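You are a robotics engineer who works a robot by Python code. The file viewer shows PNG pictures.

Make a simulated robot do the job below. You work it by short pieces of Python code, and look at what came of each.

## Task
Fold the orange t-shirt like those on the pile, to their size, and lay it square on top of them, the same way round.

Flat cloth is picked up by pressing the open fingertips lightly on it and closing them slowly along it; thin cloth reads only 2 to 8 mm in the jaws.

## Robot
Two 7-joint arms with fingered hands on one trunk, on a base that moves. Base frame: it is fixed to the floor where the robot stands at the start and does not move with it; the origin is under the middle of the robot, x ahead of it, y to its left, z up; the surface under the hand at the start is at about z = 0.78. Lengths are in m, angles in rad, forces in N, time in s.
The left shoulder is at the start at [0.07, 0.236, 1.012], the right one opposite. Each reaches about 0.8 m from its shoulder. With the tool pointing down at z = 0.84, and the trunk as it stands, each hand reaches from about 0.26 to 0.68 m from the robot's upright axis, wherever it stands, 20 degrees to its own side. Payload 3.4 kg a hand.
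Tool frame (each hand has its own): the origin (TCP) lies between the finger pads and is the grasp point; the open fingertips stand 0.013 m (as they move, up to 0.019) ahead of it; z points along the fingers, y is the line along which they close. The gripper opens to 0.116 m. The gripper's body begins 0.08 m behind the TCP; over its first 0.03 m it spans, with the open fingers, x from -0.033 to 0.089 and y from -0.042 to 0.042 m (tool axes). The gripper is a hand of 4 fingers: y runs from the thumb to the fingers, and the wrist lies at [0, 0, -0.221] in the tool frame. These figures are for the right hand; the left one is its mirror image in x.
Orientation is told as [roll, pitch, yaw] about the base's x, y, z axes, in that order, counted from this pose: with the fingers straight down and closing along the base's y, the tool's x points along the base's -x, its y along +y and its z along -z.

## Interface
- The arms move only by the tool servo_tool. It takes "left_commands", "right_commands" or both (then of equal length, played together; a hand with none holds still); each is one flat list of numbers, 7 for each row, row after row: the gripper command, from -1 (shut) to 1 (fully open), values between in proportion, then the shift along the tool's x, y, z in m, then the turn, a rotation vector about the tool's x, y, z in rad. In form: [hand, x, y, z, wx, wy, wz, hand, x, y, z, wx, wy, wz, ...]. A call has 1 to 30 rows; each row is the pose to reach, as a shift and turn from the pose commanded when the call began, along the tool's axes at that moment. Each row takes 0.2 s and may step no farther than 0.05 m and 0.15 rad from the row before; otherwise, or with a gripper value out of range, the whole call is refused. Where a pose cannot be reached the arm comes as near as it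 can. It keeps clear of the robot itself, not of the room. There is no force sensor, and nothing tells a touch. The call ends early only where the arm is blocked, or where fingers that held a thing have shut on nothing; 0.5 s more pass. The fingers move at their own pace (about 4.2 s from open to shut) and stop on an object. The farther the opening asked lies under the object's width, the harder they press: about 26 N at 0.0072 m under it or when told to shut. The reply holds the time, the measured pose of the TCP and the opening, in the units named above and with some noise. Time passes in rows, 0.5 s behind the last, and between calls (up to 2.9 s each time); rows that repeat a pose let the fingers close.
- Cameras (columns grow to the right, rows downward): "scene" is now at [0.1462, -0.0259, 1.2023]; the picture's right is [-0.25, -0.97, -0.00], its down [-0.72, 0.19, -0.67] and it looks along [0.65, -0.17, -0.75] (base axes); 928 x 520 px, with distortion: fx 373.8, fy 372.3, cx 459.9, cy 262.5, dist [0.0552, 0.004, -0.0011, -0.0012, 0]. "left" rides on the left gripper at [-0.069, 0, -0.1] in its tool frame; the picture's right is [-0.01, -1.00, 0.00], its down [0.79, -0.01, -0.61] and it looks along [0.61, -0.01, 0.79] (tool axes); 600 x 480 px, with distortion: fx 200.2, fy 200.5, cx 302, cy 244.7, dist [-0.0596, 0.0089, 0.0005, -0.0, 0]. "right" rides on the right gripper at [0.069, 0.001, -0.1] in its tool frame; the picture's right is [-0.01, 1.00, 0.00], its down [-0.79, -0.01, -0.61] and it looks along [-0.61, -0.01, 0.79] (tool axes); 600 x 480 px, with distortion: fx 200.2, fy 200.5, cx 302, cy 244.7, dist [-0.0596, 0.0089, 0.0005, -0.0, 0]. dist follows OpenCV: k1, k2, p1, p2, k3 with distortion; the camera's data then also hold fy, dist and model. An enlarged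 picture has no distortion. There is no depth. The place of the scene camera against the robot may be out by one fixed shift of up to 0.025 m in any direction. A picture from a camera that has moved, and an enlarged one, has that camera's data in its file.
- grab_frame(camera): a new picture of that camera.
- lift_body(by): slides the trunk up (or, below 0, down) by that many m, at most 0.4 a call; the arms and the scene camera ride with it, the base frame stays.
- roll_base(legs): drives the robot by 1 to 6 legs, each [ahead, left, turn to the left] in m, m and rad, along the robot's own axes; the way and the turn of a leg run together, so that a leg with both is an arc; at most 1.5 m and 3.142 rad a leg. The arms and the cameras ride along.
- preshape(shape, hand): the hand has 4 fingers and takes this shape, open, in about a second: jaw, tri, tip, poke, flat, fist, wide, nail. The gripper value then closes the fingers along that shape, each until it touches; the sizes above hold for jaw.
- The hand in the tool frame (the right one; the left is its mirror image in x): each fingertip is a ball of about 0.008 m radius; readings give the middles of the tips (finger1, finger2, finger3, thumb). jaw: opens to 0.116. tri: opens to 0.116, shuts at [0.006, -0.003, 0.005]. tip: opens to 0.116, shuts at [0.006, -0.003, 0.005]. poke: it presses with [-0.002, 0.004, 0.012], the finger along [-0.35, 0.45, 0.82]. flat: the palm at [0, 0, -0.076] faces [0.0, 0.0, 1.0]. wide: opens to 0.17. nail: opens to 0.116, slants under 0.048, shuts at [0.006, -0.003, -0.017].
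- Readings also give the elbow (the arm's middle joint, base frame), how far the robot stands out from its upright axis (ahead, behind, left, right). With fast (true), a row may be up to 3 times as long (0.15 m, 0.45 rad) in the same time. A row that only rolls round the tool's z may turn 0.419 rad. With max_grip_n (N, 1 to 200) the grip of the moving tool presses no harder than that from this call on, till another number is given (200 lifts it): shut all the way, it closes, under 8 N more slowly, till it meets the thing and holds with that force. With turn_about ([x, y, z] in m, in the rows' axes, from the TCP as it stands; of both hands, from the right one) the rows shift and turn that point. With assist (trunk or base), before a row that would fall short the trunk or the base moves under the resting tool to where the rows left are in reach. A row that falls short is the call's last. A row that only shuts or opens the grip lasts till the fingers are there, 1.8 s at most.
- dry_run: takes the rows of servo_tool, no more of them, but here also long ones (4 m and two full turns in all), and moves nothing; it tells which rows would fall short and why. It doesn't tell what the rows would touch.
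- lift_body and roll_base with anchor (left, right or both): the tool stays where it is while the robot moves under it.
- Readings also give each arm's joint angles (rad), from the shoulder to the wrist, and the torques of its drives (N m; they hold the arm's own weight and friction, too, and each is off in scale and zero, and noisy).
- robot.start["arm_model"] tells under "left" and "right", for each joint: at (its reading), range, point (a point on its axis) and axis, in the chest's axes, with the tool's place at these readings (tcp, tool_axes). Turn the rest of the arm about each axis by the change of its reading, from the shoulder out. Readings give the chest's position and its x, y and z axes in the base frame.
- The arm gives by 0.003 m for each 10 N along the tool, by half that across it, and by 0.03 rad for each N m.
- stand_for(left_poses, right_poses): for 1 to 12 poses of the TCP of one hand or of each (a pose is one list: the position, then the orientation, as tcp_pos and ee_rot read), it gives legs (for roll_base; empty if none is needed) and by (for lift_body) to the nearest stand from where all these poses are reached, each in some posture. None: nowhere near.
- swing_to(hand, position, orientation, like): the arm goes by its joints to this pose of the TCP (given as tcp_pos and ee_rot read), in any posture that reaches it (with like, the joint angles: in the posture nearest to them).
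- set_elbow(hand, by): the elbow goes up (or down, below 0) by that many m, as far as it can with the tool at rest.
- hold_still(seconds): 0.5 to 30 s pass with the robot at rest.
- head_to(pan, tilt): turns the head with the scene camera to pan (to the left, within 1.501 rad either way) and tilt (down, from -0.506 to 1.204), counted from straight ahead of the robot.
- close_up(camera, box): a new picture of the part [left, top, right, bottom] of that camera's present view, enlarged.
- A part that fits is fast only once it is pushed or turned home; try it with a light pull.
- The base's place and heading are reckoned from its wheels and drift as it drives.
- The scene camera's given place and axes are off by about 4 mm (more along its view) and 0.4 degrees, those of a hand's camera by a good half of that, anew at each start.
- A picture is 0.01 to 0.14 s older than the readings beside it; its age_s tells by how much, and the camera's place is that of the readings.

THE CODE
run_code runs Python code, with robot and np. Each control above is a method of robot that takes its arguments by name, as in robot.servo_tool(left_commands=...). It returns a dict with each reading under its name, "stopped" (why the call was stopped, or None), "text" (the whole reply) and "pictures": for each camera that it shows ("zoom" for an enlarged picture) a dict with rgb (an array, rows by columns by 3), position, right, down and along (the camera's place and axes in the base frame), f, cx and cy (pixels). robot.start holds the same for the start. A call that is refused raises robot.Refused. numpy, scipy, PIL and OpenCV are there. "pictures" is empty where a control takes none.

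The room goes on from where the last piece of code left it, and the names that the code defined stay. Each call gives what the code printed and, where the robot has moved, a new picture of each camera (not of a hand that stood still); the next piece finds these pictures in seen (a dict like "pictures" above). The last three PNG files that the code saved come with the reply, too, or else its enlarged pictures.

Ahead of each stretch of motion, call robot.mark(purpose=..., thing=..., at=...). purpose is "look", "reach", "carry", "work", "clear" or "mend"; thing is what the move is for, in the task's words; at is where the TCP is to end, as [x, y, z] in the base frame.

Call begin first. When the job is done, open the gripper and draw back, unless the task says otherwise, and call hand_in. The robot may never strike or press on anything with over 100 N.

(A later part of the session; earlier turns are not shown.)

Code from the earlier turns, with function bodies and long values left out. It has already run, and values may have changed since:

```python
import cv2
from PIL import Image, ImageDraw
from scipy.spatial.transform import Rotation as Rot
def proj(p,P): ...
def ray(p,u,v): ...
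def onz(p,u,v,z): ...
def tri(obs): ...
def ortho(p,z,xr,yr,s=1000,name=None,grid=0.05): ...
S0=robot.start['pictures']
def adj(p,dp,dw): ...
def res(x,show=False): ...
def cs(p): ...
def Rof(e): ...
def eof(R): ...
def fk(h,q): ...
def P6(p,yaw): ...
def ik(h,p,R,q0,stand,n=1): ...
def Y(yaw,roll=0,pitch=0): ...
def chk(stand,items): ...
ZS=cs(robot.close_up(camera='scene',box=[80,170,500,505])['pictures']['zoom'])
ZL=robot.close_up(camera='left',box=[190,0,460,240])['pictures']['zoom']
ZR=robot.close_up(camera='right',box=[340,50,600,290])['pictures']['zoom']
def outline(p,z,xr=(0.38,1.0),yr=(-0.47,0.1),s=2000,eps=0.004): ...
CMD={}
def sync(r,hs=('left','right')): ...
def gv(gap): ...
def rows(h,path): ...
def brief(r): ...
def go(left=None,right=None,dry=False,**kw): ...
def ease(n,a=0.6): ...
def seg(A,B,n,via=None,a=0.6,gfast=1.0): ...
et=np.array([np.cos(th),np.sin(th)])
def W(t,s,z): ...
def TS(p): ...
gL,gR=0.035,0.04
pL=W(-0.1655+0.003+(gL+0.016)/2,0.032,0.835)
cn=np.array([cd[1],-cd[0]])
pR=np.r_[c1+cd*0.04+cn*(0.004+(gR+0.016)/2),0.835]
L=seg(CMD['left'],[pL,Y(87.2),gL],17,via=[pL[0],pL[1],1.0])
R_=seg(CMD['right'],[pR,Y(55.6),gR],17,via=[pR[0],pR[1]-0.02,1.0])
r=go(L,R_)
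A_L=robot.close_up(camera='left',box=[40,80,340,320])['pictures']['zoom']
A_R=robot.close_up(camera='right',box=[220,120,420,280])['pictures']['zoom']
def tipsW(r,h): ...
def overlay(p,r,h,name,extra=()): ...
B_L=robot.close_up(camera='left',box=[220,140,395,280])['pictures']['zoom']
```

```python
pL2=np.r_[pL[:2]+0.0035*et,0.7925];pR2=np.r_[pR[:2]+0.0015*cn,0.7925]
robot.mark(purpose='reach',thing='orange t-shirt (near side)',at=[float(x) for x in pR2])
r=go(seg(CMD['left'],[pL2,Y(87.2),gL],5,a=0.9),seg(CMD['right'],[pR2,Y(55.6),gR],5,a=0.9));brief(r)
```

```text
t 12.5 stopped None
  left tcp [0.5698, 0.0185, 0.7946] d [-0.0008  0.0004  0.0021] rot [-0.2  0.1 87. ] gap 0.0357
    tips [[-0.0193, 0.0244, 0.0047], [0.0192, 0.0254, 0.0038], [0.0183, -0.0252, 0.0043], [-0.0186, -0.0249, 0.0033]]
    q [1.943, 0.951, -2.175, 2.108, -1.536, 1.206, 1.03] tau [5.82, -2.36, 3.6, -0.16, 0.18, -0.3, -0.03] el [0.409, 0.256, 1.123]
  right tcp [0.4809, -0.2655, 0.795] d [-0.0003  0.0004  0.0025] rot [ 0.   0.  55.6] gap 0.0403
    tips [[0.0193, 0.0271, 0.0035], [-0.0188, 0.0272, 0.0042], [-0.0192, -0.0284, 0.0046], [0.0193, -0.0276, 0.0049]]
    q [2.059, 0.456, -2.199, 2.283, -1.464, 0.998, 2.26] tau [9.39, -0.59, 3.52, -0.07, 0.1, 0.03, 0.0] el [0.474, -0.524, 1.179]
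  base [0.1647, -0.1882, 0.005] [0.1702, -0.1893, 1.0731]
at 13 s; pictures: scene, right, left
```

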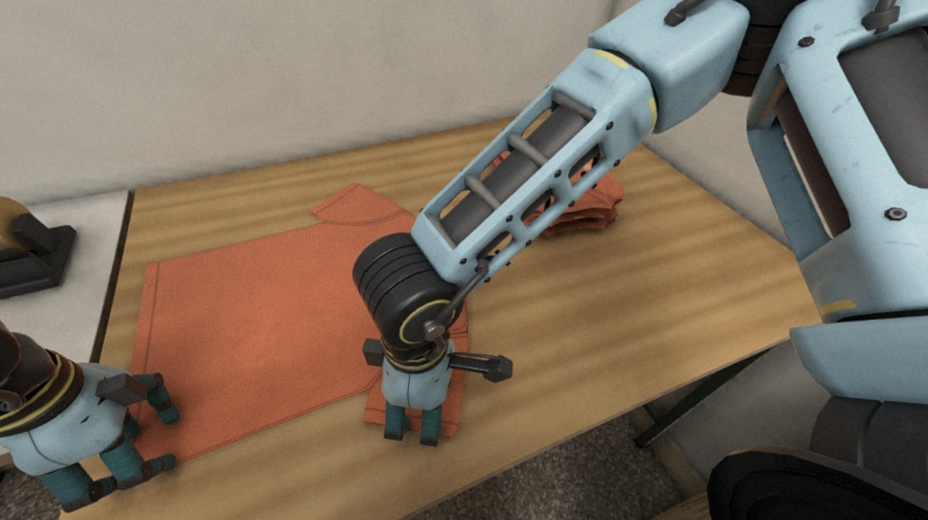

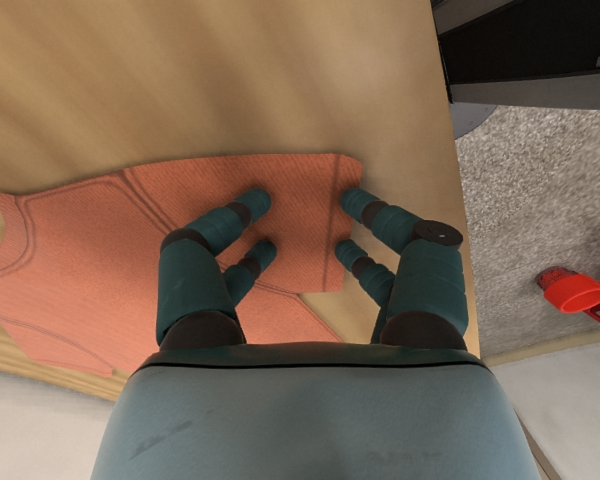

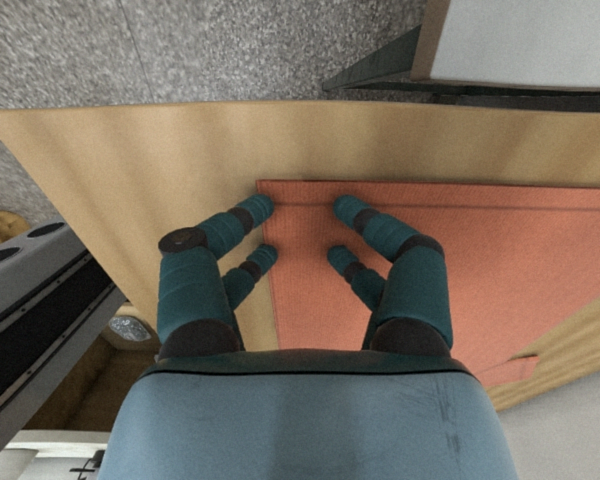

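```python
def pinch(h,dirn,n=9,frac=0.5,dz=0.001,gend=0.004):
    p,R,g=CMD[h];out=[]
    for i in range(1,n+1):
        gi=g*(1-i/n);gm=max(gi,gend)
        out.append([p+np.r_[np.array(dirn)*(g-gm)*frac,dz*i/n],R,gi])
    return out+[out[-1]]*2
robot.mark(purpose='work',thing='orange t-shirt (pinch the near side)',at=[float(x) for x in pR2+np.r_[cn*0.018,0]])
r=go(pinch('left',et),pinch('right',cn));brief(r)
```

```text
t 15.3 stopped None
  left tcp [0.5854, 0.0178, 0.7935] d [-0.0007  0.0005  0.    ] rot [ 0.2  0.2 87. ] gap 0.0138
    tips [[-0.0195, 0.0063, 0.0013], [0.0193, 0.0084, 0.0021], [0.0181, -0.007, 0.0012], [-0.0191, -0.0102, 0.0025]]
    q [1.923, 0.918, -2.157, 2.04, -1.508, 1.206, 0.991] tau [8.12, -1.48, 5.01, -0.79, -0.17, -0.17, 0.08] el [0.417, 0.25, 1.122]
  right tcp [0.4959, -0.2752, 0.7939] d [-0.0002  0.0009  0.0004] rot [ 0.1  0.  55.6] gap 0.0129
    tips [[0.0186, 0.0049, 0.0015], [-0.0194, 0.0078, 0.0015], [-0.0189, -0.0066, 0.0021], [0.0196, -0.0107, 0.0012]]
    q [2.059, 0.494, -2.217, 2.255, -1.457, 1.005, 2.192] tau [12.56, -0.56, 5.68, -0.32, -0.1, 0.07, 0.01] el [0.471, -0.534, 1.176]
  base [0.1647, -0.1882, 0.005] [0.1712, -0.1894, 1.0727]
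at 15 s; pictures: scene, right, left
```

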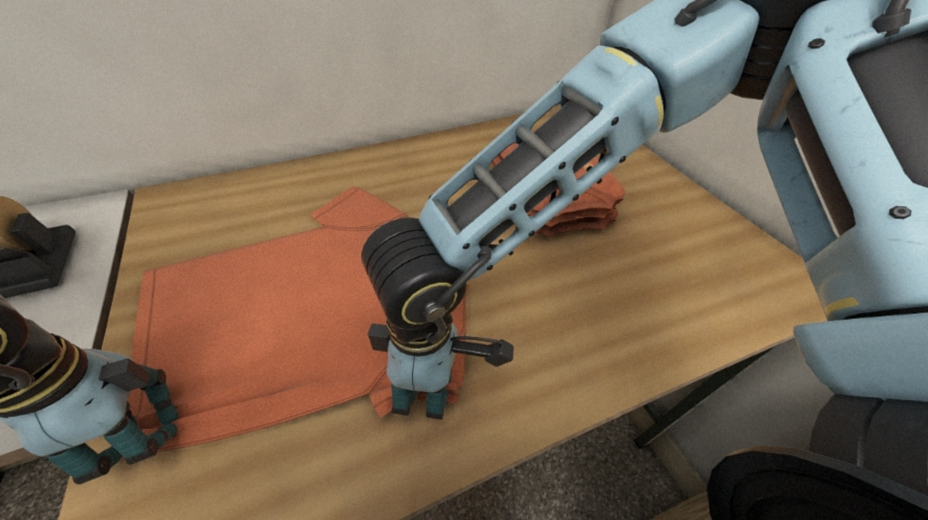

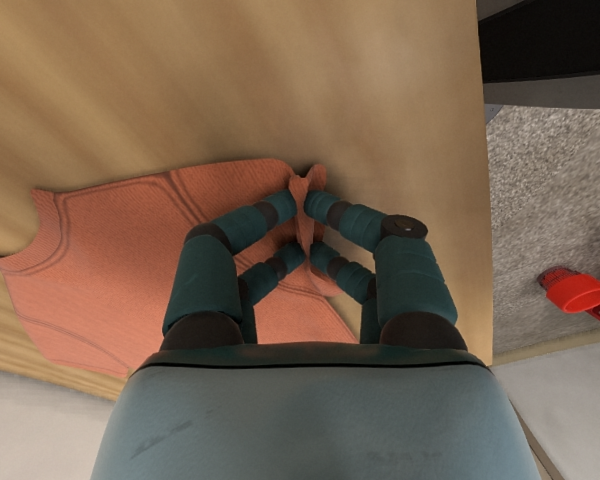

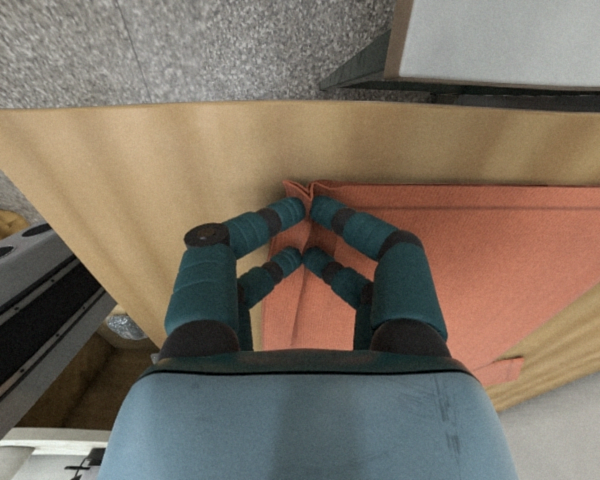

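```python
a=robot.close_up(camera='left',box=[255,160,355,280])['pictures']['zoom']
b=robot.close_up(camera='right',box=[245,150,375,310])['pictures']['zoom']
sc=cs(robot.close_up(camera='scene',box=[80,170,500,505])['pictures']['zoom'])
ortho(sc,0.784,(0.38,1.0),(-0.47,0.12),s=1600,name='o_s.png')
Image.fromarray(np.hstack([a['rgb'],b['rgb']])).save('a.png')
o=outline(sc,0.784);print(o.round(4).tolist());print([TS(p).round(4).tolist() for p in o])
```

```text
[[0.935, -0.3025], [0.9375, -0.2905], [0.896, -0.211], [0.8865, -0.2065], [0.8555, -0.218], [0.849, -0.2145], [0.858, 0.0425], [0.683, 0.0465], [0.6625, 0.0325], [0.682, 0.0375], [0.6655, 0.0155], [0.5955, -0.0045], [0.5885, 0.001], [0.571, -0.0025], [0.5605, 0.0135], [0.5365, -0.084], [0.5225, -0.204], [0.489, -0.2105], [0.4915, -0.225], [0.5665, -0.2435], [0.58, -0.2285], [0.6065, -0.2285], [0.618, -0.237], [0.609, -0.255], [0.6285, -0.262], [0.742, -0.259], [0.7685, -0.2665], [0.792, -0.283], [0.808, -0.305], [0.8165, -0.335], [0.814, -0.363], [0.8735, -0.338]]
[[0.2461, 0.3344], [0.248, 0.3223], [0.2027, 0.2449], [0.193, 0.2409], [0.1626, 0.2539], [0.1559, 0.2507], [0.1524, -0.0065], [-0.0226, -0.0019], [-0.0424, 0.0131], [-0.0232, 0.0071], [-0.0386, 0.0299], [-0.1075, 0.0533], [-0.1148, 0.0482], [-0.1321, 0.0525], [-0.1434, 0.037], [-0.1626, 0.1356], [-0.1707, 0.2561], [-0.2038, 0.2643], [-0.2006, 0.2786], [-0.1248, 0.2934], [-0.1121, 0.2778], [-0.0856, 0.2765], [-0.0737, 0.2844], [-0.0818, 0.3029], [-0.062, 0.3089], [0.0512, 0.3004], [0.0781, 0.3066], [0.1023, 0.3219], [0.1194, 0.3431], [0.1294, 0.3726], [0.1282, 0.4007], [0.1864, 0.3728]]
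at 15 s; pictures: o_s.png, a.png
```

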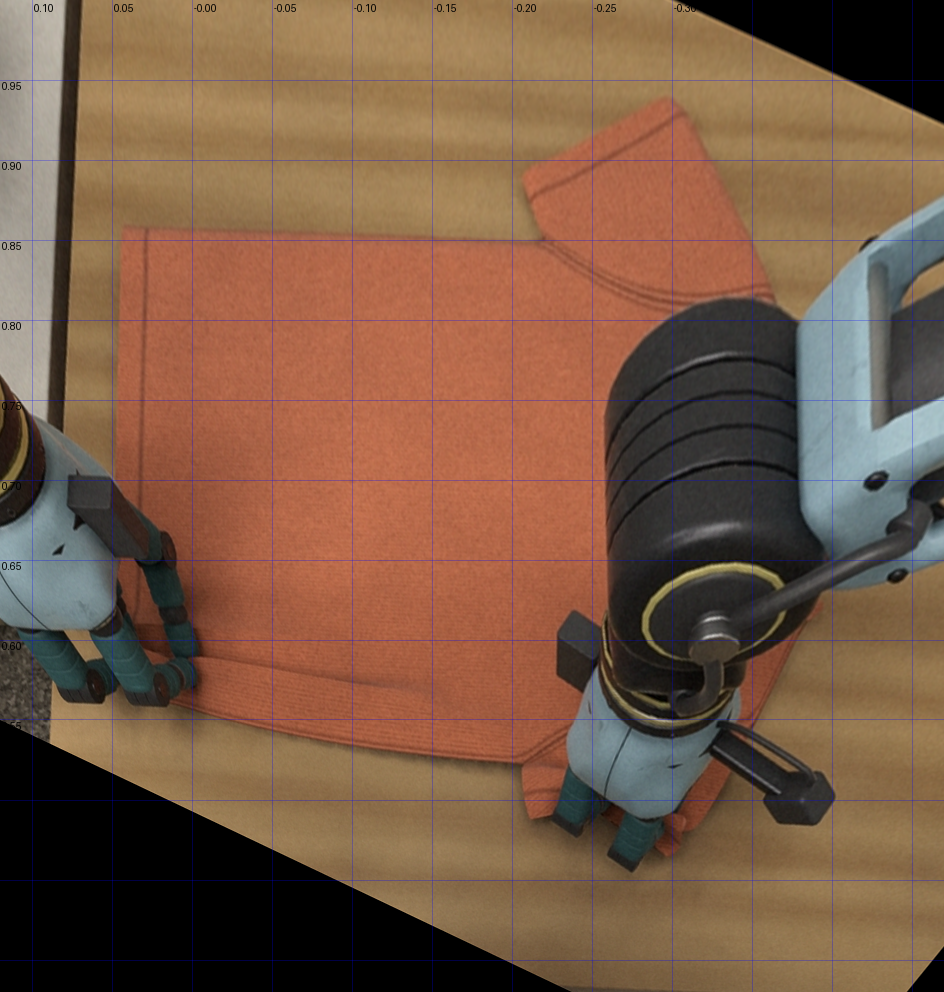

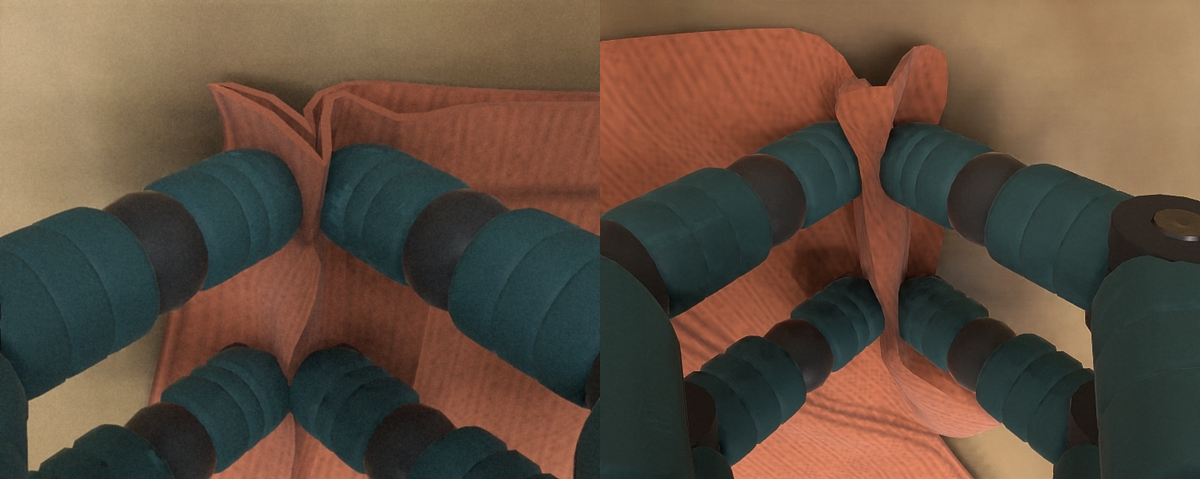

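```python
th=np.radians(-2.05);et=np.array([np.cos(th),np.sin(th)]);es=np.array([np.sin(th),-np.cos(th)])
O=np.array([0.858,0.0425])-0.1655*et
tl,sl_=TS(CMD['left'][0]);tr,sr=TS(CMD['right'][0]);print(tl,sl_,tr,sr)
def YT(yaw,tilt):
    # tilt about tool x: positive puts the wrist toward tool -y
    return Y(yaw)@Rot.from_euler('x',-tilt,degrees=True).as_matrix()
print(YT(87,30)[:,2])
def arc(h,t1,s1,z1,zap,yaw0,yaw1,tilt1,n):
    p0,_,g=CMD[h];t0,s0=TS(p0);out=[]
    for u in ease(n,0.5):
        a=np.pi*u;w=0.5*(1-np.cos(a))*0.5+0.5*u
        z=p0[2]+(z1-p0[2])*w+(zap-(p0[2]+z1)/2)*np.sin(a)
        out.append([W(t0+(t1-t0)*w,s0+(s1-s0)*w,z),YT(yaw0+(yaw1-yaw0)*w,tilt1*w),g])
    return out
L=arc('left',-0.060,sl_,0.806,0.828,87.2,88,32,18)
R_=arc('right',0.010,sr+0.002,0.806,0.885,55.6,119.5,25,18)
d=go(L,R_,dry=True);print(d['text'])
```

```text
-0.10534692794469779 0.03490849770363847 -0.18477695183115037 0.33136338871936355
[-0.49931477  0.02616798 -0.8660254 ]
every row is in reach
left fingertips at the last pose, as now bent (base frame): [[0.625, 0.035, 0.808], [0.621, -0.003, 0.808], [0.634, -0.003, 0.8], [0.638, 0.035, 0.799]]
right fingertips at the last pose, as now bent (base frame): [[0.695, -0.304, 0.807], [0.673, -0.272, 0.808], [0.685, -0.266, 0.801], [0.707, -0.297, 0.8]]
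at 15 s; pictures: scene
```

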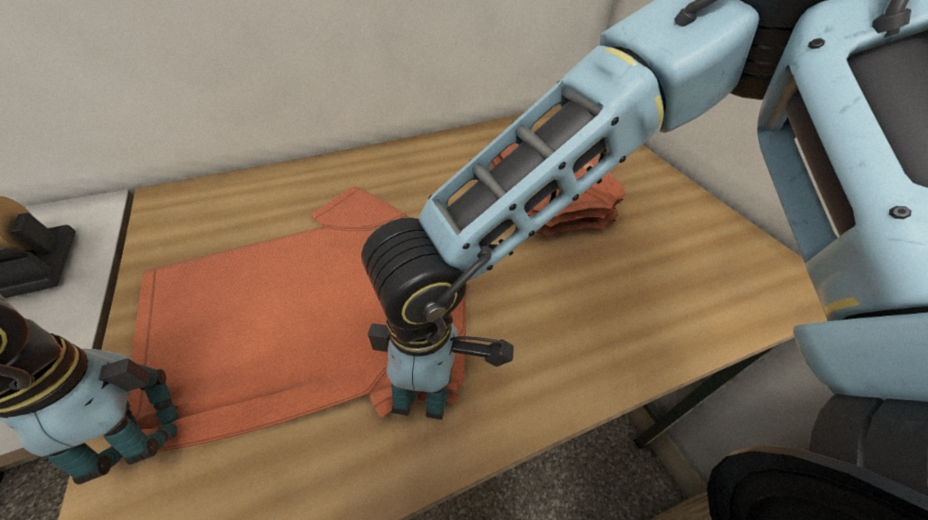

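```python
robot.mark(purpose='work',thing='orange t-shirt (fold the near side in)',at=[float(x) for x in R_[-1][0]])
r=go(L[:14],R_[:14]);brief(r)
```

```text
t 19.4 stopped None
  left tcp [0.6247, 0.016, 0.8186] d [-0.0011  0.0001 -0.0006] rot [28.2  0.  87.9] gap 0.0136
    tips [[-0.0198, 0.0071, 0.0013], [0.0193, 0.0084, 0.0021], [0.0181, -0.007, 0.0012], [-0.0191, -0.0102, 0.0025]]
    q [1.752, 0.562, -2.044, 1.318, -1.033, 1.653, 0.604] tau [10.58, -0.65, 5.16, -1.74, 0.22, 0.52, 0.06] el [0.481, 0.171, 1.104]
  right tcp [0.6661, -0.2835, 0.8489] d [-0.0005  0.0005  0.0001] rot [2.180e+01 1.000e-01 1.118e+02] gap 0.0128
    tips [[0.0186, 0.0049, 0.0015], [-0.0194, 0.0078, 0.0015], [-0.0189, -0.0066, 0.0021], [0.0195, -0.0102, 0.0014]]
    q [1.756, 0.183, -1.969, 1.054, -1.077, 1.7, 0.414] tau [20.09, 0.26, 5.97, -1.11, 0.0, 0.3, 0.04] el [0.511, -0.449, 1.112]
  base [0.1647, -0.1882, 0.005] [0.1729, -0.1894, 1.0727]
at 19 s; pictures: scene, right, left
```

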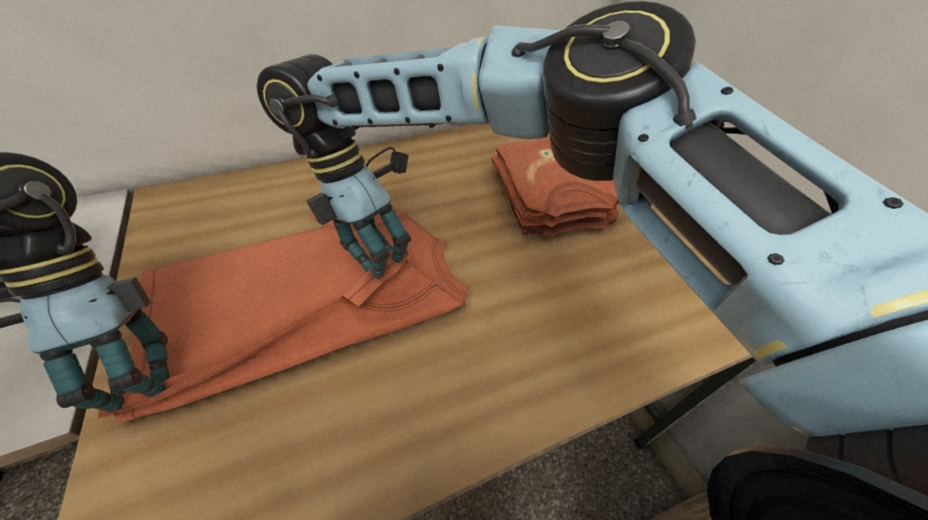

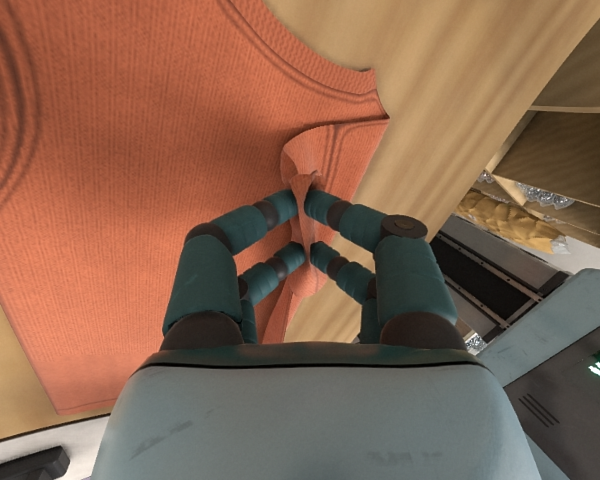

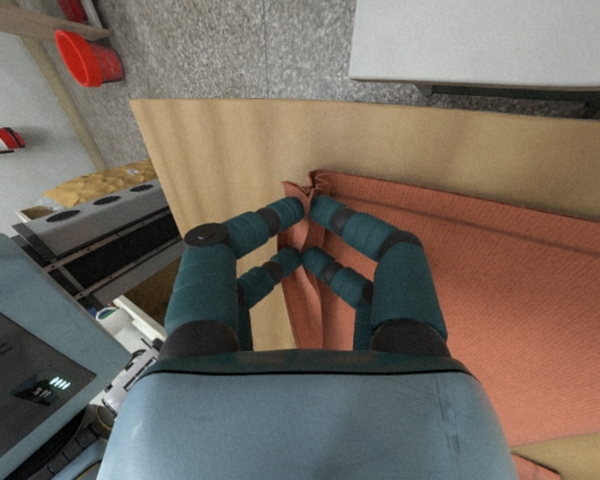

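```python
def orthoTS(p,z,tr=(-0.2,0.28),sr=(-0.05,0.5),s=1800,name='o_s.png',lines=(-0.088,0,0.088)):
    ts=np.arange(tr[1],tr[0],-1/s);ss=np.arange(sr[0],sr[1],1/s)
    T,S=np.meshgrid(ts,ss,indexing='ij')
    P=np.concatenate([O+T[...,None]*et+S[...,None]*es,np.full(T.shape+(1,),z)],-1)
    uv=proj(p,P).astype(np.float32);im=cv2.remap(p['rgb'],uv[...,0],uv[...,1],cv2.INTER_CUBIC)
    I=Image.fromarray(im);D=ImageDraw.Draw(I,'RGBA')
    for t in np.arange(np.ceil(tr[0]/0.05)*0.05,tr[1],0.05):
        y=(tr[1]-t)*s;D.line([(0,y),(I.width,y)],fill=(0,0,255,50));D.text((2,y),'%.2f'%t,fill=(0,0,0,255))
    for q in np.arange(np.ceil(sr[0]/0.05)*0.05,sr[1],0.05):
        x=(q-sr[0])*s;D.line([(x,0),(x,I.height)],fill=(0,0,255,50));D.text((x+2,2),'%.2f'%q,fill=(0,0,0,255))
    for t in lines:
        y=(tr[1]-t)*s;D.line([(0,y),(I.width,y)],fill=(0,255,0,160))
    I.save(name)
sc=cs(robot.close_up(camera='scene',box=[70,170,500,450])['pictures']['zoom'])
a=robot.close_up(camera='left',box=[250,150,370,290])['pictures']['zoom']
Image.fromarray(sc['rgb']).save('b.png');Image.fromarray(a['rgb']).save('a.png')
orthoTS(sc,0.785)
```

```text
at 22 s; pictures: b.png, a.png, o_s.png
```

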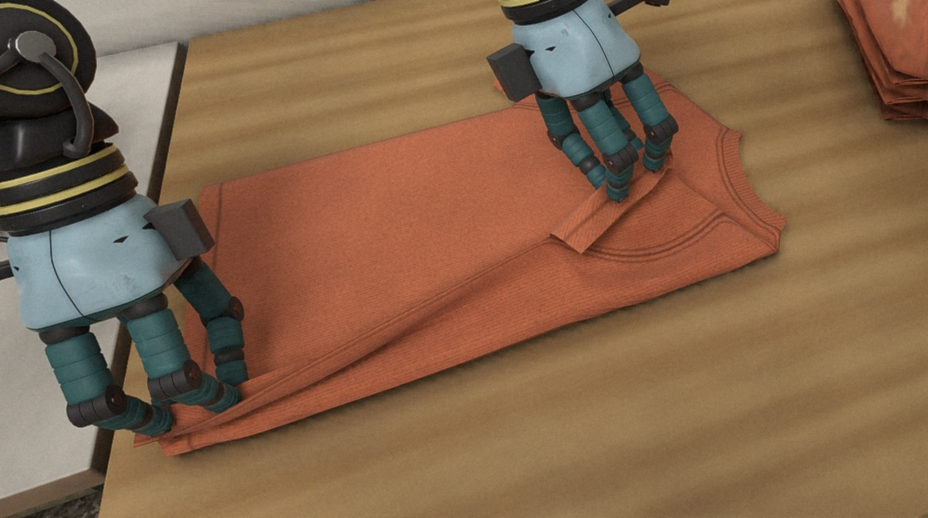

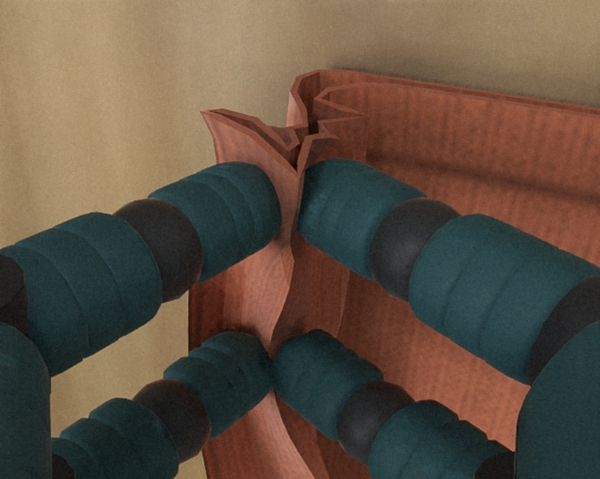

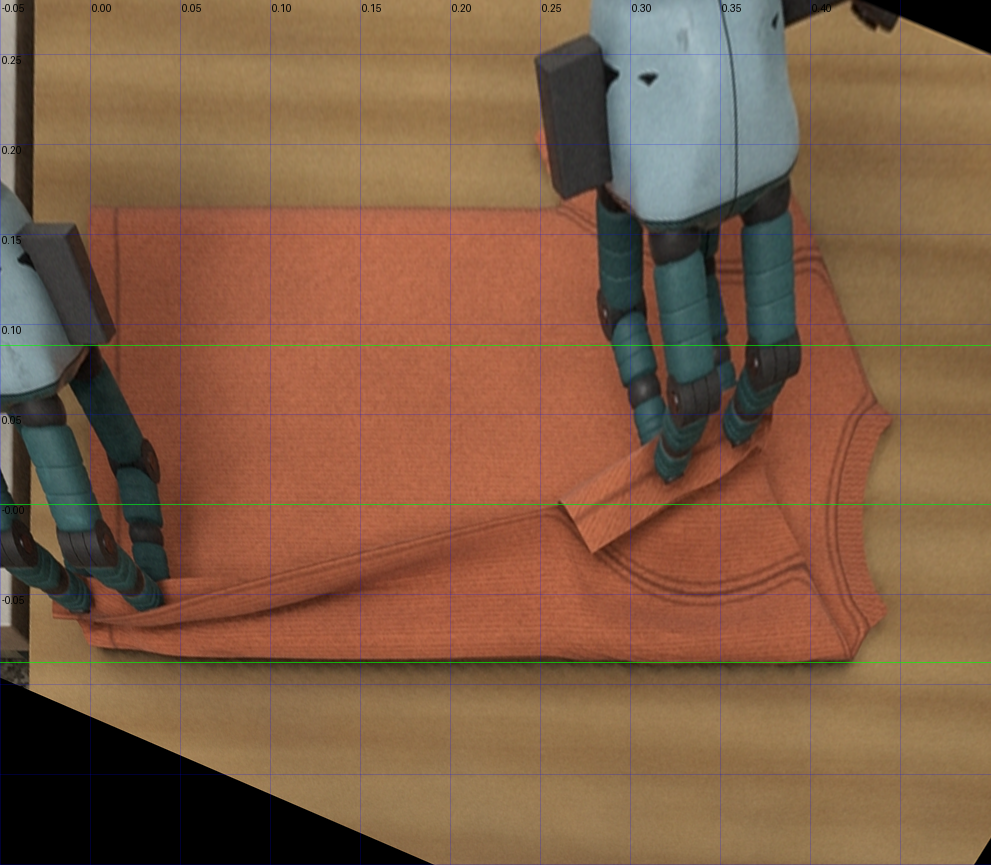

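```python
Lf=[W(-0.061,sl_,0.804),YT(88,33),0.0];Rf=[W(0.007,sr+0.002,0.804),YT(119.5,25),0.0]
r=go(seg(CMD['left'],Lf,5,a=0.5),seg(CMD['right'],Rf,5,a=0.5))
def release(h,gap=0.04,n=6,dz=0.008,back=0.05,m=4,side=np.zeros(3)):
    p,R,_=CMD[h];out=[]
    for i in range(1,n+1): out.append([p+[0,0,dz*i/n],R,gap])
    p=out[-1][0]
    for u in ease(m,0.5): out.append([p-R[:,2]*back*u+side*u,R,gap])
    return out
L=release('left');R_=release('right')
robot.mark(purpose='clear',thing='orange t-shirt',at=[float(x) for x in R_[-1][0]])
r=go(L,R_);brief(r)
```

```text
t 26.0 stopped None
  left tcp [0.6562, 0.0153, 0.8537] d [-0.0014  0.0005 -0.0002] rot [33.3  0.2 88. ] gap 0.0399
    tips [[-0.02, 0.0281, 0.004], [0.0189, 0.0282, 0.0056], [0.0194, -0.028, 0.0053], [-0.0177, -0.0287, 0.0055]]
    q [1.723, 0.398, -2.009, 0.967, -0.976, 1.864, 0.471] tau [11.41, -0.55, 4.48, -1.86, 0.2, 0.5, -0.02] el [0.499, 0.129, 1.1]
  right tcp [0.7067, -0.2733, 0.8582] d [0.0006 0.0013 0.0009] rot [2.510e+01 1.000e-01 1.195e+02] gap 0.0408
    tips [[0.0193, 0.0282, 0.004], [-0.0196, 0.0281, 0.0044], [-0.0188, -0.0278, 0.0041], [0.02, -0.0286, 0.0048]]
    q [1.581, -0.286, -2.023, 0.126, -1.171, 1.957, -0.122] tau [19.63, -0.11, 1.14, -1.39, -0.17, 0.47, -0.01] el [0.495, -0.323, 1.062]
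  base [0.1647, -0.1882, 0.005] [0.173, -0.189, 1.0721]
at 26 s; pictures: scene, right, left
```

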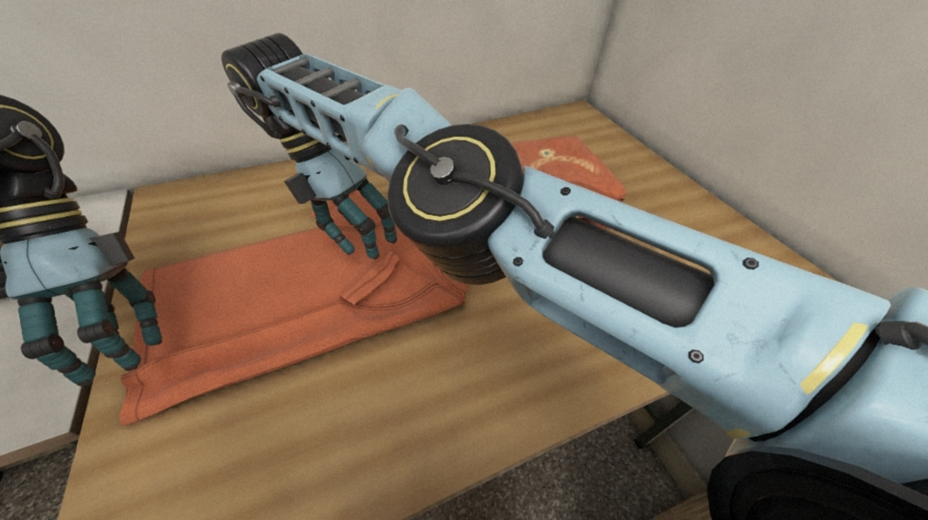

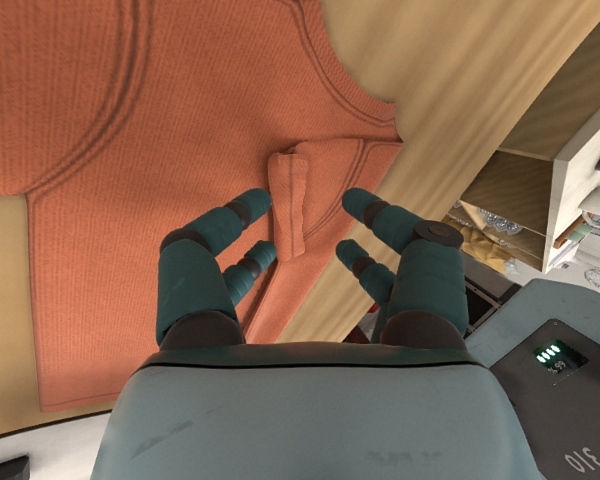

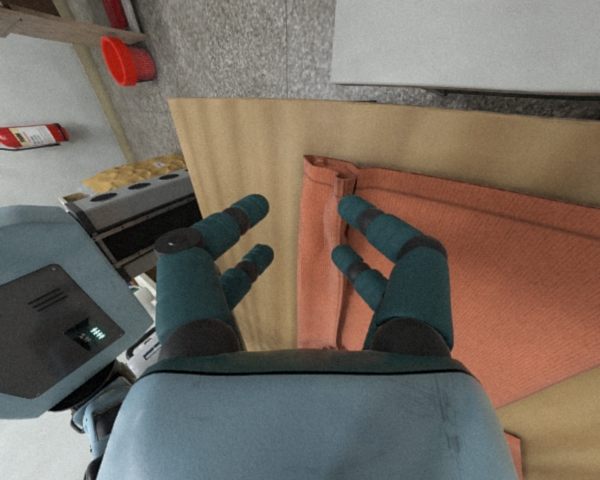

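```python
sc=cs(robot.close_up(camera='scene',box=[90,220,480,440])['pictures']['zoom'])
a=robot.close_up(camera='left',box=[270,140,400,290])['pictures']['zoom']
b=robot.close_up(camera='right',box=[240,120,410,290])['pictures']['zoom']
Image.fromarray(sc['rgb']).save('b.png');Image.fromarray(np.hstack([a['rgb'],b['rgb']])).save('a.png')
orthoTS(sc,0.787)
```

```text
at 26 s; pictures: b.png, a.png, o_s.png
```

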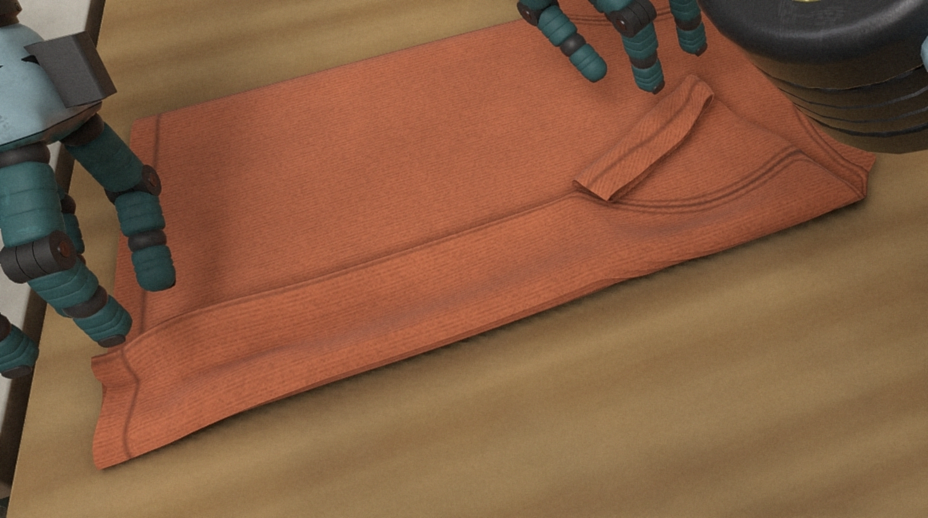

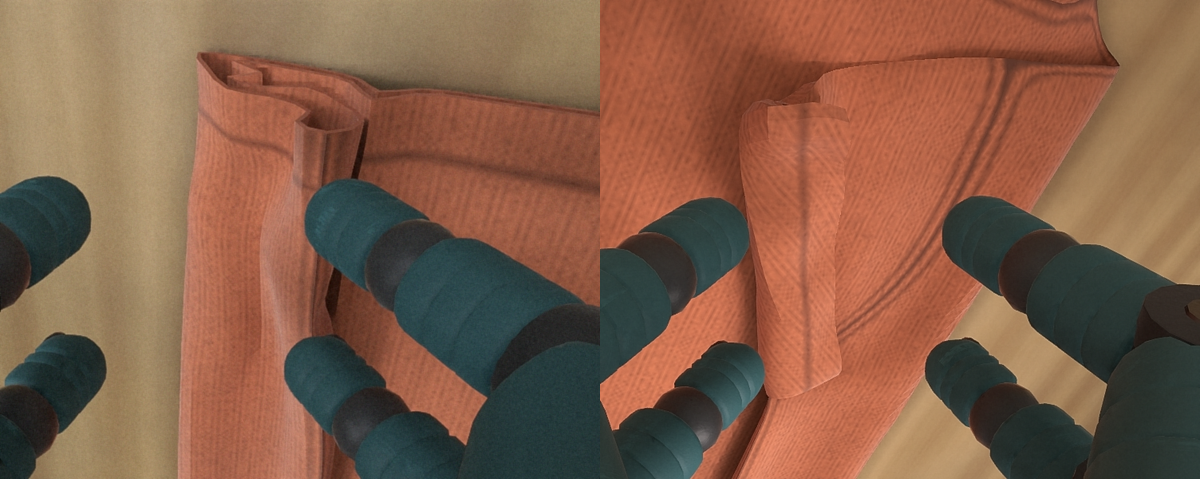

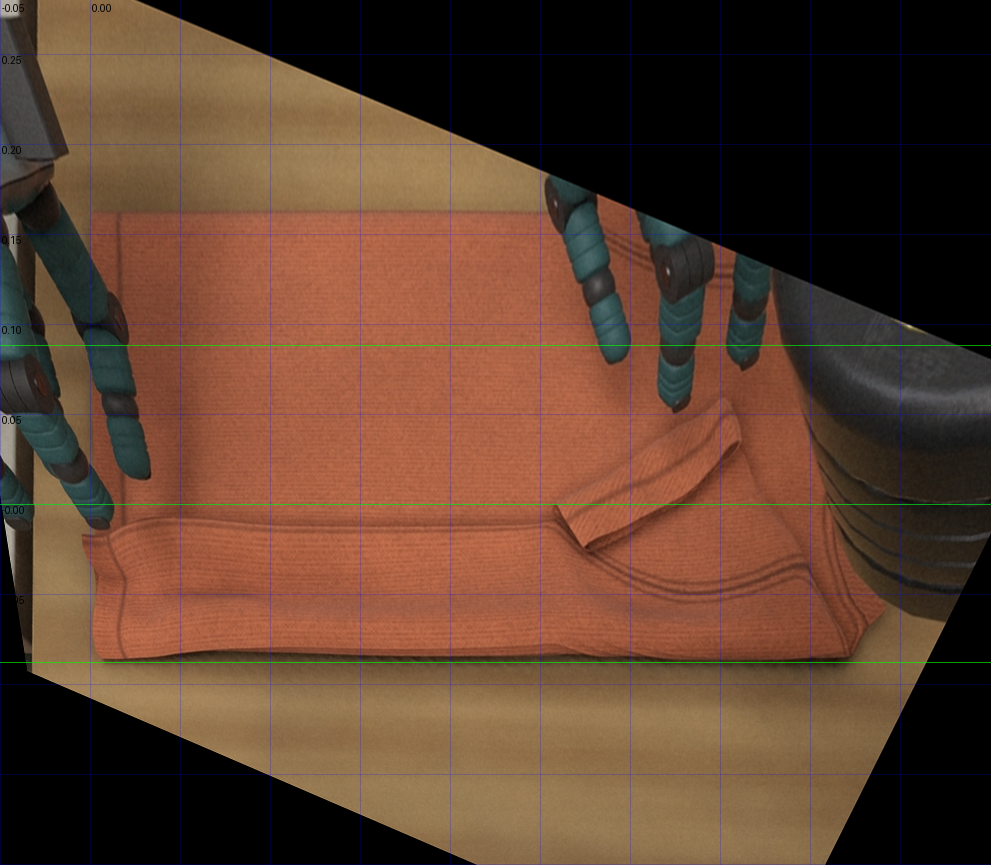

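```python
for k,o in {'tail_lo':[(sc,609,201),(b,241,375)],'tail_hi':[(sc,712,95),(b,249,113)],'loop_lo':[(sc,574,179),(b,166,398)],'loop_hi':[(sc,695,74),(b,152,103)],'seam':[(sc,797,149),(b,405,58)],'shfold':[(sc,862,199),(b,519,67)],
 'hemcorner':[(sc,92,357),(a,305,122)],'hemfold':[(sc,100,469),(a,199,53)]}.items():
    X,e=tri(o);print(k,X.round(4),TS(X).round(4),e)
c=robot.close_up(camera='scene',box=[310,235,440,320])
```

```text
tail_lo [ 0.6464 -0.2269  0.8009] [-0.0364  0.2768] [array([2.6, 0.1]), array([-2.1,  3.1])]
tail_hi [ 0.6958 -0.3114  0.8074] [0.0161 0.3595] [array([ 3.9, -1.1]), array([-5.5,  8.6])]
loop_lo [ 0.6726 -0.2113  0.7996] [-0.0107  0.2602] [array([1.5, 0.2]), array([-1.3,  2. ])]
loop_hi [ 0.7209 -0.3052  0.8049] [0.041  0.3524] [array([-0.1,  0. ]), array([ 0.2, -0.3])]
seam [ 0.6429 -0.3487  0.792 ] [-0.0354  0.3987] [array([ 3.9, -2. ]), array([-6.,  8.])]
shfold [ 0.591  -0.37    0.7905] [-0.0866  0.4218] [array([ 3.5, -2.3]), array([-5.9,  6.4])]
hemcorner [0.6569 0.039  0.8107] [-0.0354  0.0107] [array([ 0.3, -0.2]), array([-0.3, -0.5])]
hemfold [0.6103 0.0452 0.7833] [-0.0822  0.0062] [array([ 5.4, -4. ]), array([-4.9, -8.3])]
at 26 s; pictures: 054_zoom.png
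```

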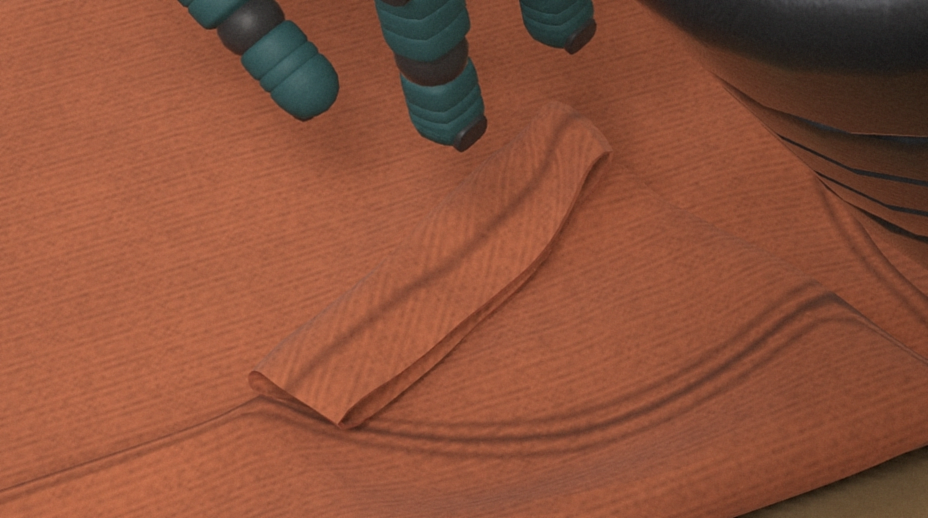

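```python
n=np.array([0.863,0.505,0])
A=[np.array([0.6875,-0.2593,0.8035]),Y(120),0.05];B=[A[0]+n*0.062+[0,0,-0.001],Y(120),0.05];Cc=[B[0]+n*0.015+[0,0,0.045],Y(120),0.04]
R_=seg(CMD['right'],A,7,via=A[0]+[0,0,0.04]-n*0.003)+seg(A,B,9,a=0.3)+seg(B,Cc,3,via=B[0]+n*0.015)
e3=np.r_[et,0]
A=[W(-0.034,0.026,0.809),Y(88),0.04];B=[A[0]+e3*0.052+[0,0,-0.005],Y(88),0.04];Cc=[B[0]+e3*0.015+[0,0,0.045],Y(88),0.03]
L=seg(CMD['left'],A,7,via=A[0]+[0,0,0.04])+seg(A,B,9,a=0.3)+seg(B,Cc,3,via=B[0]+e3*0.015)
d=go(L,R_,dry=True);print(d['text'])
if 'every row' in d['text']:
    robot.mark(purpose='mend',thing='orange t-shirt (stroke the cuff and hem corner flat)',at=[float(x) for x in R_[-1][0]])
    r=go(L,R_);brief(r)
```

```text
every row is in reach
left fingertips at the last pose, as now bent (base frame): [[0.696, 0.042, 0.845], [0.695, 0.004, 0.844], [0.751, 0.002, 0.844], [0.752, 0.039, 0.844]]
right fingertips at the last pose, as now bent (base frame): [[0.738, -0.251, 0.844], [0.719, -0.218, 0.843], [0.768, -0.19, 0.844], [0.787, -0.223, 0.843]]
t 30.6 stopped None
  left tcp [0.7236, 0.0218, 0.8484] d [-0.0011  0.0005 -0.0006] rot [-0.1  0.3 87.9] gap 0.0309
    tips [[-0.0196, 0.0218, 0.0034], [0.0187, 0.0228, 0.0047], [0.0195, -0.023, 0.0053], [-0.0184, -0.0235, 0.004]]
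    q [1.881, 0.616, -2.047, 1.381, -1.26, 1.333, 0.628] tau [11.7, -0.79, 5.53, -2.08, -0.13, -0.14, 0.1] el [0.468, 0.184, 1.133]
  right tcp [0.7535, -0.2196, 0.8479] d [-0.0005  0.0008  0.0004] rot [1.000e-01 1.000e-01 1.201e+02] gap 0.0398
    tips [[0.0191, 0.0272, 0.0041], [-0.0192, 0.028, 0.004], [-0.0193, -0.0283, 0.0052], [0.02, -0.0286, 0.0048]]
    q [1.731, 0.037, -1.927, 0.846, -1.218, 1.421, 0.234] tau [21.28, 0.63, 5.66, -1.0, -0.06, -0.08, 0.07] el [0.512, -0.408, 1.107]
  base [0.1647, -0.1882, 0.005] [0.1731, -0.1891, 1.0725]
at 31 s; pictures: scene, right, left
```

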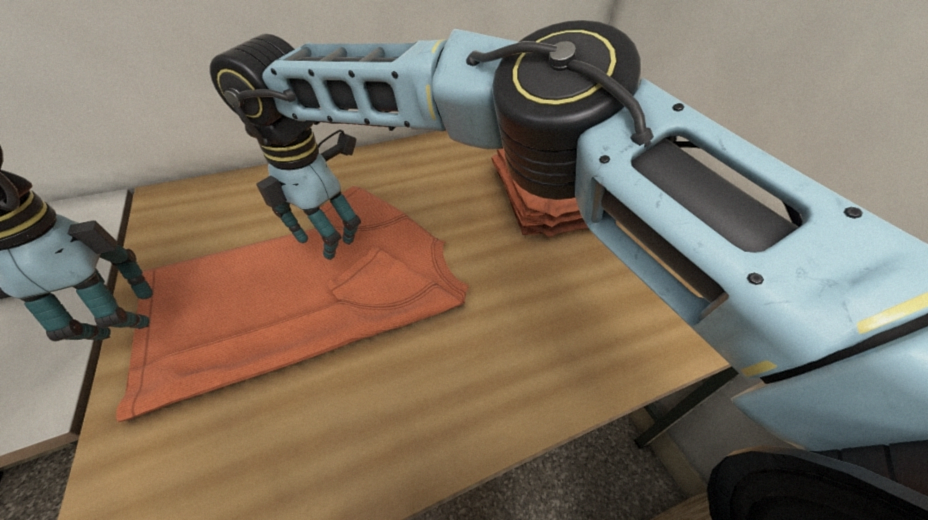

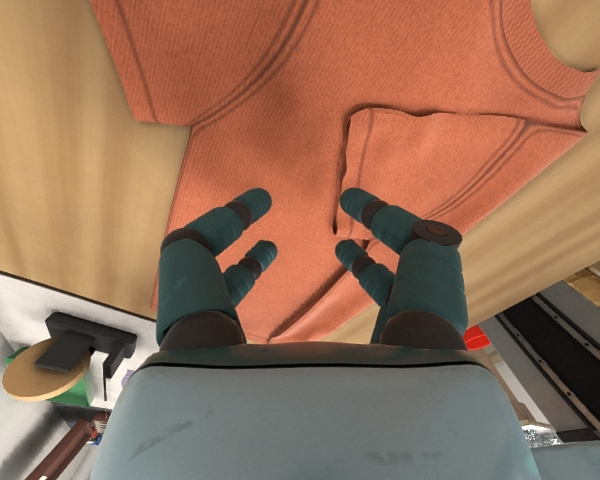

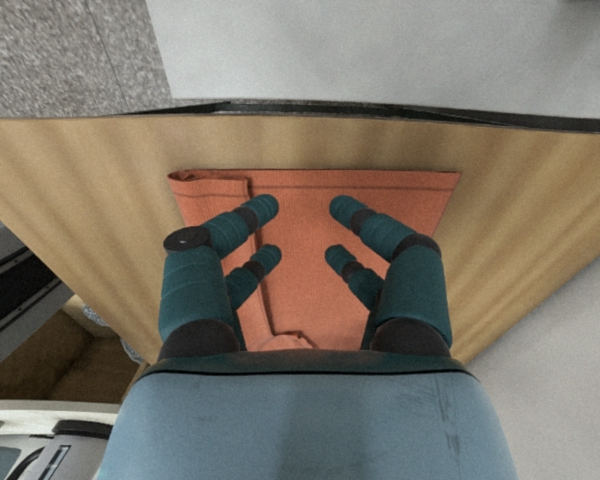

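```python
sc0=cs(robot.close_up(camera='scene',box=[90,170,500,440])['pictures']['zoom'])
orthoTS(sc0,0.787,name='a.png')
robot.mark(purpose='reach',thing='orange t-shirt (far side: hem corner and sleeve)',at=[0.905,-0.245,0.848])
r=robot.roll_base(legs=[[0.15,-0.025,0.0]]);sync(r);brief(r)
r=robot.head_to(pan=0.0,tilt=0.95)
```

```text
t 32.7 stopped None
  left tcp [0.872, -0.0006, 0.8486] d [0. 0. 0.] rot [-0.1  0.3 88.1] gap 0.0313
    tips [[-0.0188, 0.0234, 0.0044], [0.0187, 0.0228, 0.0047], [0.0195, -0.023, 0.0053], [-0.0184, -0.0235, 0.004]]
    q [1.881, 0.618, -2.047, 1.384, -1.26, 1.333, 0.63] tau [11.08, -0.96, 5.63, -1.9, -0.01, -0.1, -0.1] el [0.617, 0.162, 1.133]
  right tcp [0.9028, -0.2422, 0.8477] d [0. 0. 0.] rot [1.000e-01 1.000e-01 1.202e+02] gap 0.0398
    tips [[0.0191, 0.0272, 0.0041], [-0.0192, 0.028, 0.004], [-0.0193, -0.0283, 0.0052], [0.02, -0.0286, 0.0048]]
    q [1.731, 0.037, -1.929, 0.848, -1.218, 1.421, 0.234] tau [20.29, 0.41, 5.67, -1.71, -0.04, -0.09, 0.02] el [0.662, -0.431, 1.106]
  base [0.3161, -0.2153, 0.01] [0.3222, -0.213, 1.0725]
at 34 s; pictures: scene, right, left, a.png
```

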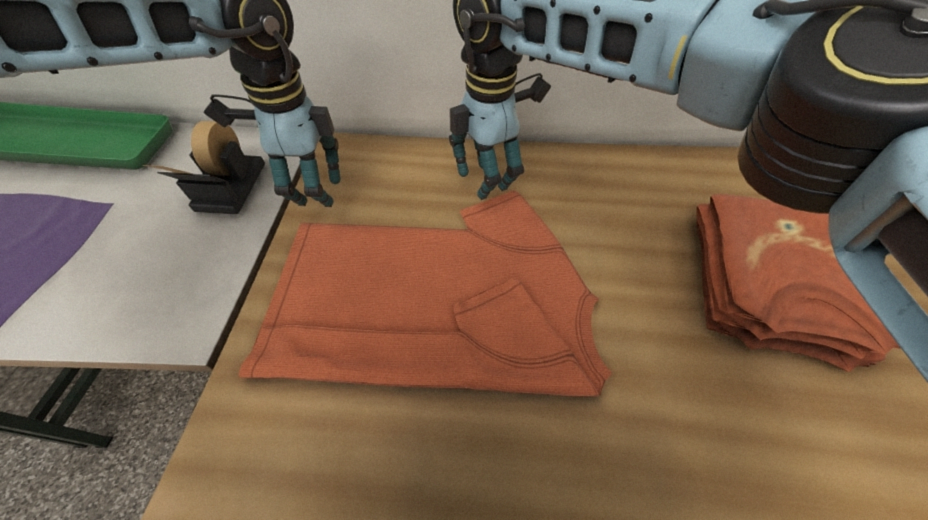

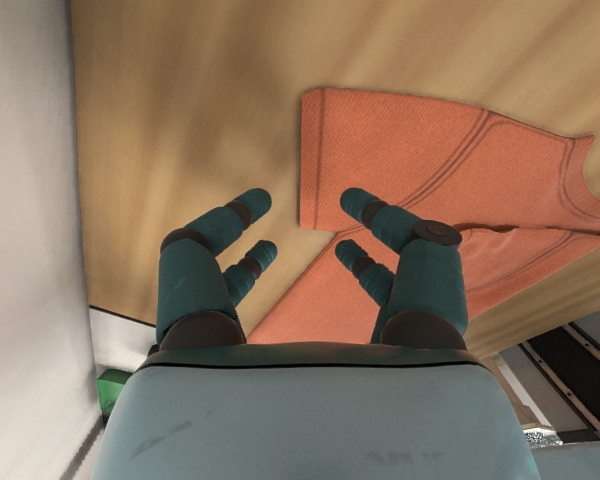

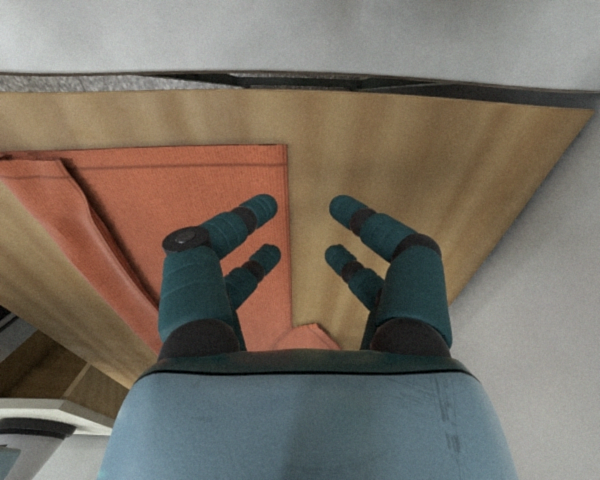

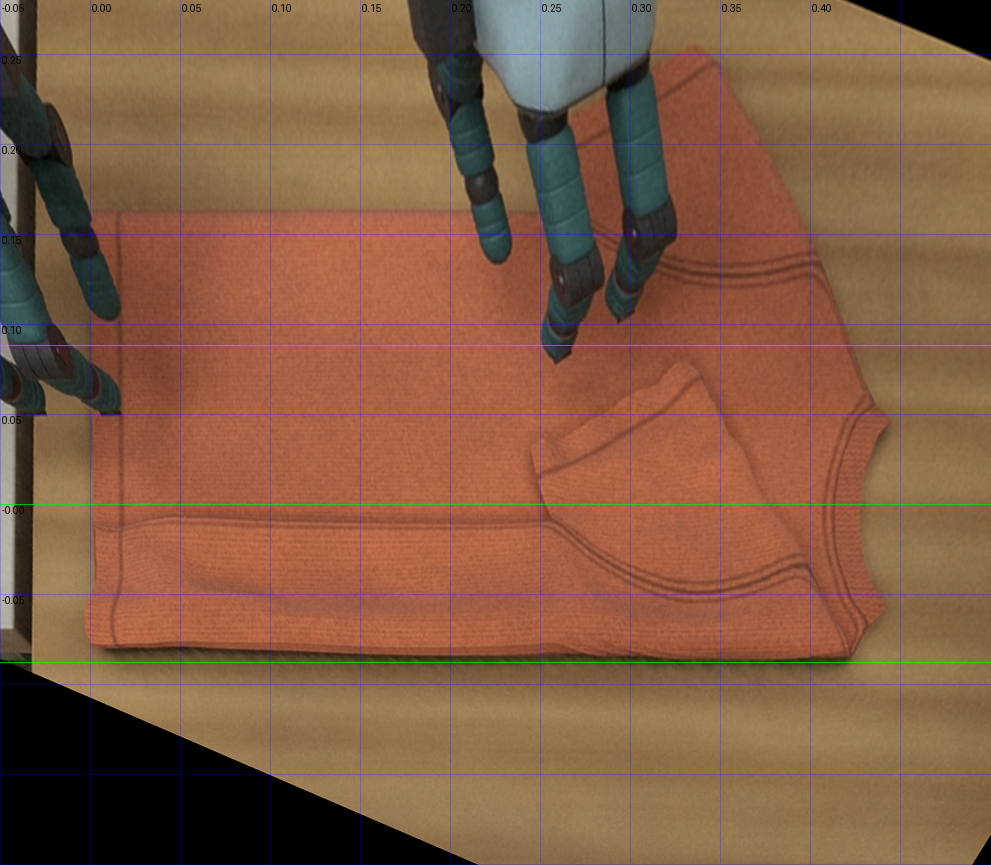

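```python
sc=cs(robot.close_up(camera='scene',box=[225,180,625,405])['pictures']['zoom'])
o=outline(sc,0.784,yr=(-0.47,0.08),eps=0.003);print(o.round(4).tolist());print([TS(p).round(4).tolist() for p in o])
z=0.784
print('L hem',onz(seen['left'],288,144,z).round(4),onz(seen['left'],292,320,z).round(4),'tab',onz(seen['left'],592,110,0.7805).round(4))
print('R cuff',onz(seen['right'],301,95,0.785).round(4),onz(seen['right'],300,228,0.785).round(4),onz(seen['right'],335,232,z).round(4))
orthoTS(sc,0.785)
```

```text
[[0.9275, -0.3085], [0.9365, -0.2985], [0.8915, -0.21], [0.8835, -0.206], [0.853, -0.2175], [0.8475, -0.215], [0.857, 0.042], [0.647, 0.049], [0.6295, 0.055], [0.614, 0.054], [0.601, -0.126], [0.5935, -0.372], [0.6195, -0.392], [0.6425, -0.3815], [0.671, -0.379], [0.7, -0.384], [0.7245, -0.3985], [0.7425, -0.3855], [0.8255, -0.3585]]
[[0.2475, 0.3483], [0.2561, 0.338], [0.208, 0.2511], [0.1999, 0.2474], [0.1698, 0.26], [0.1642, 0.2577], [0.1645, 0.0005], [-0.0456, 0.0011], [-0.0633, -0.0043], [-0.0788, -0.0028], [-0.0853, 0.1776], [-0.084, 0.4237], [-0.0573, 0.4428], [-0.0347, 0.4314], [-0.0063, 0.4279], [0.0229, 0.4319], [0.0479, 0.4455], [0.0654, 0.4319], [0.1474, 0.4019]]
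L hem [0.8624 0.0385 0.784 ] [ 0.8525 -0.1974  0.784 ] tab [1.0902 0.0613 0.7805]
R cuff [ 0.9376 -0.3025  0.785 ] [ 0.8864 -0.2103  0.785 ] [ 0.8537 -0.2228  0.784 ]
at 34 s; pictures: o_s.png
```

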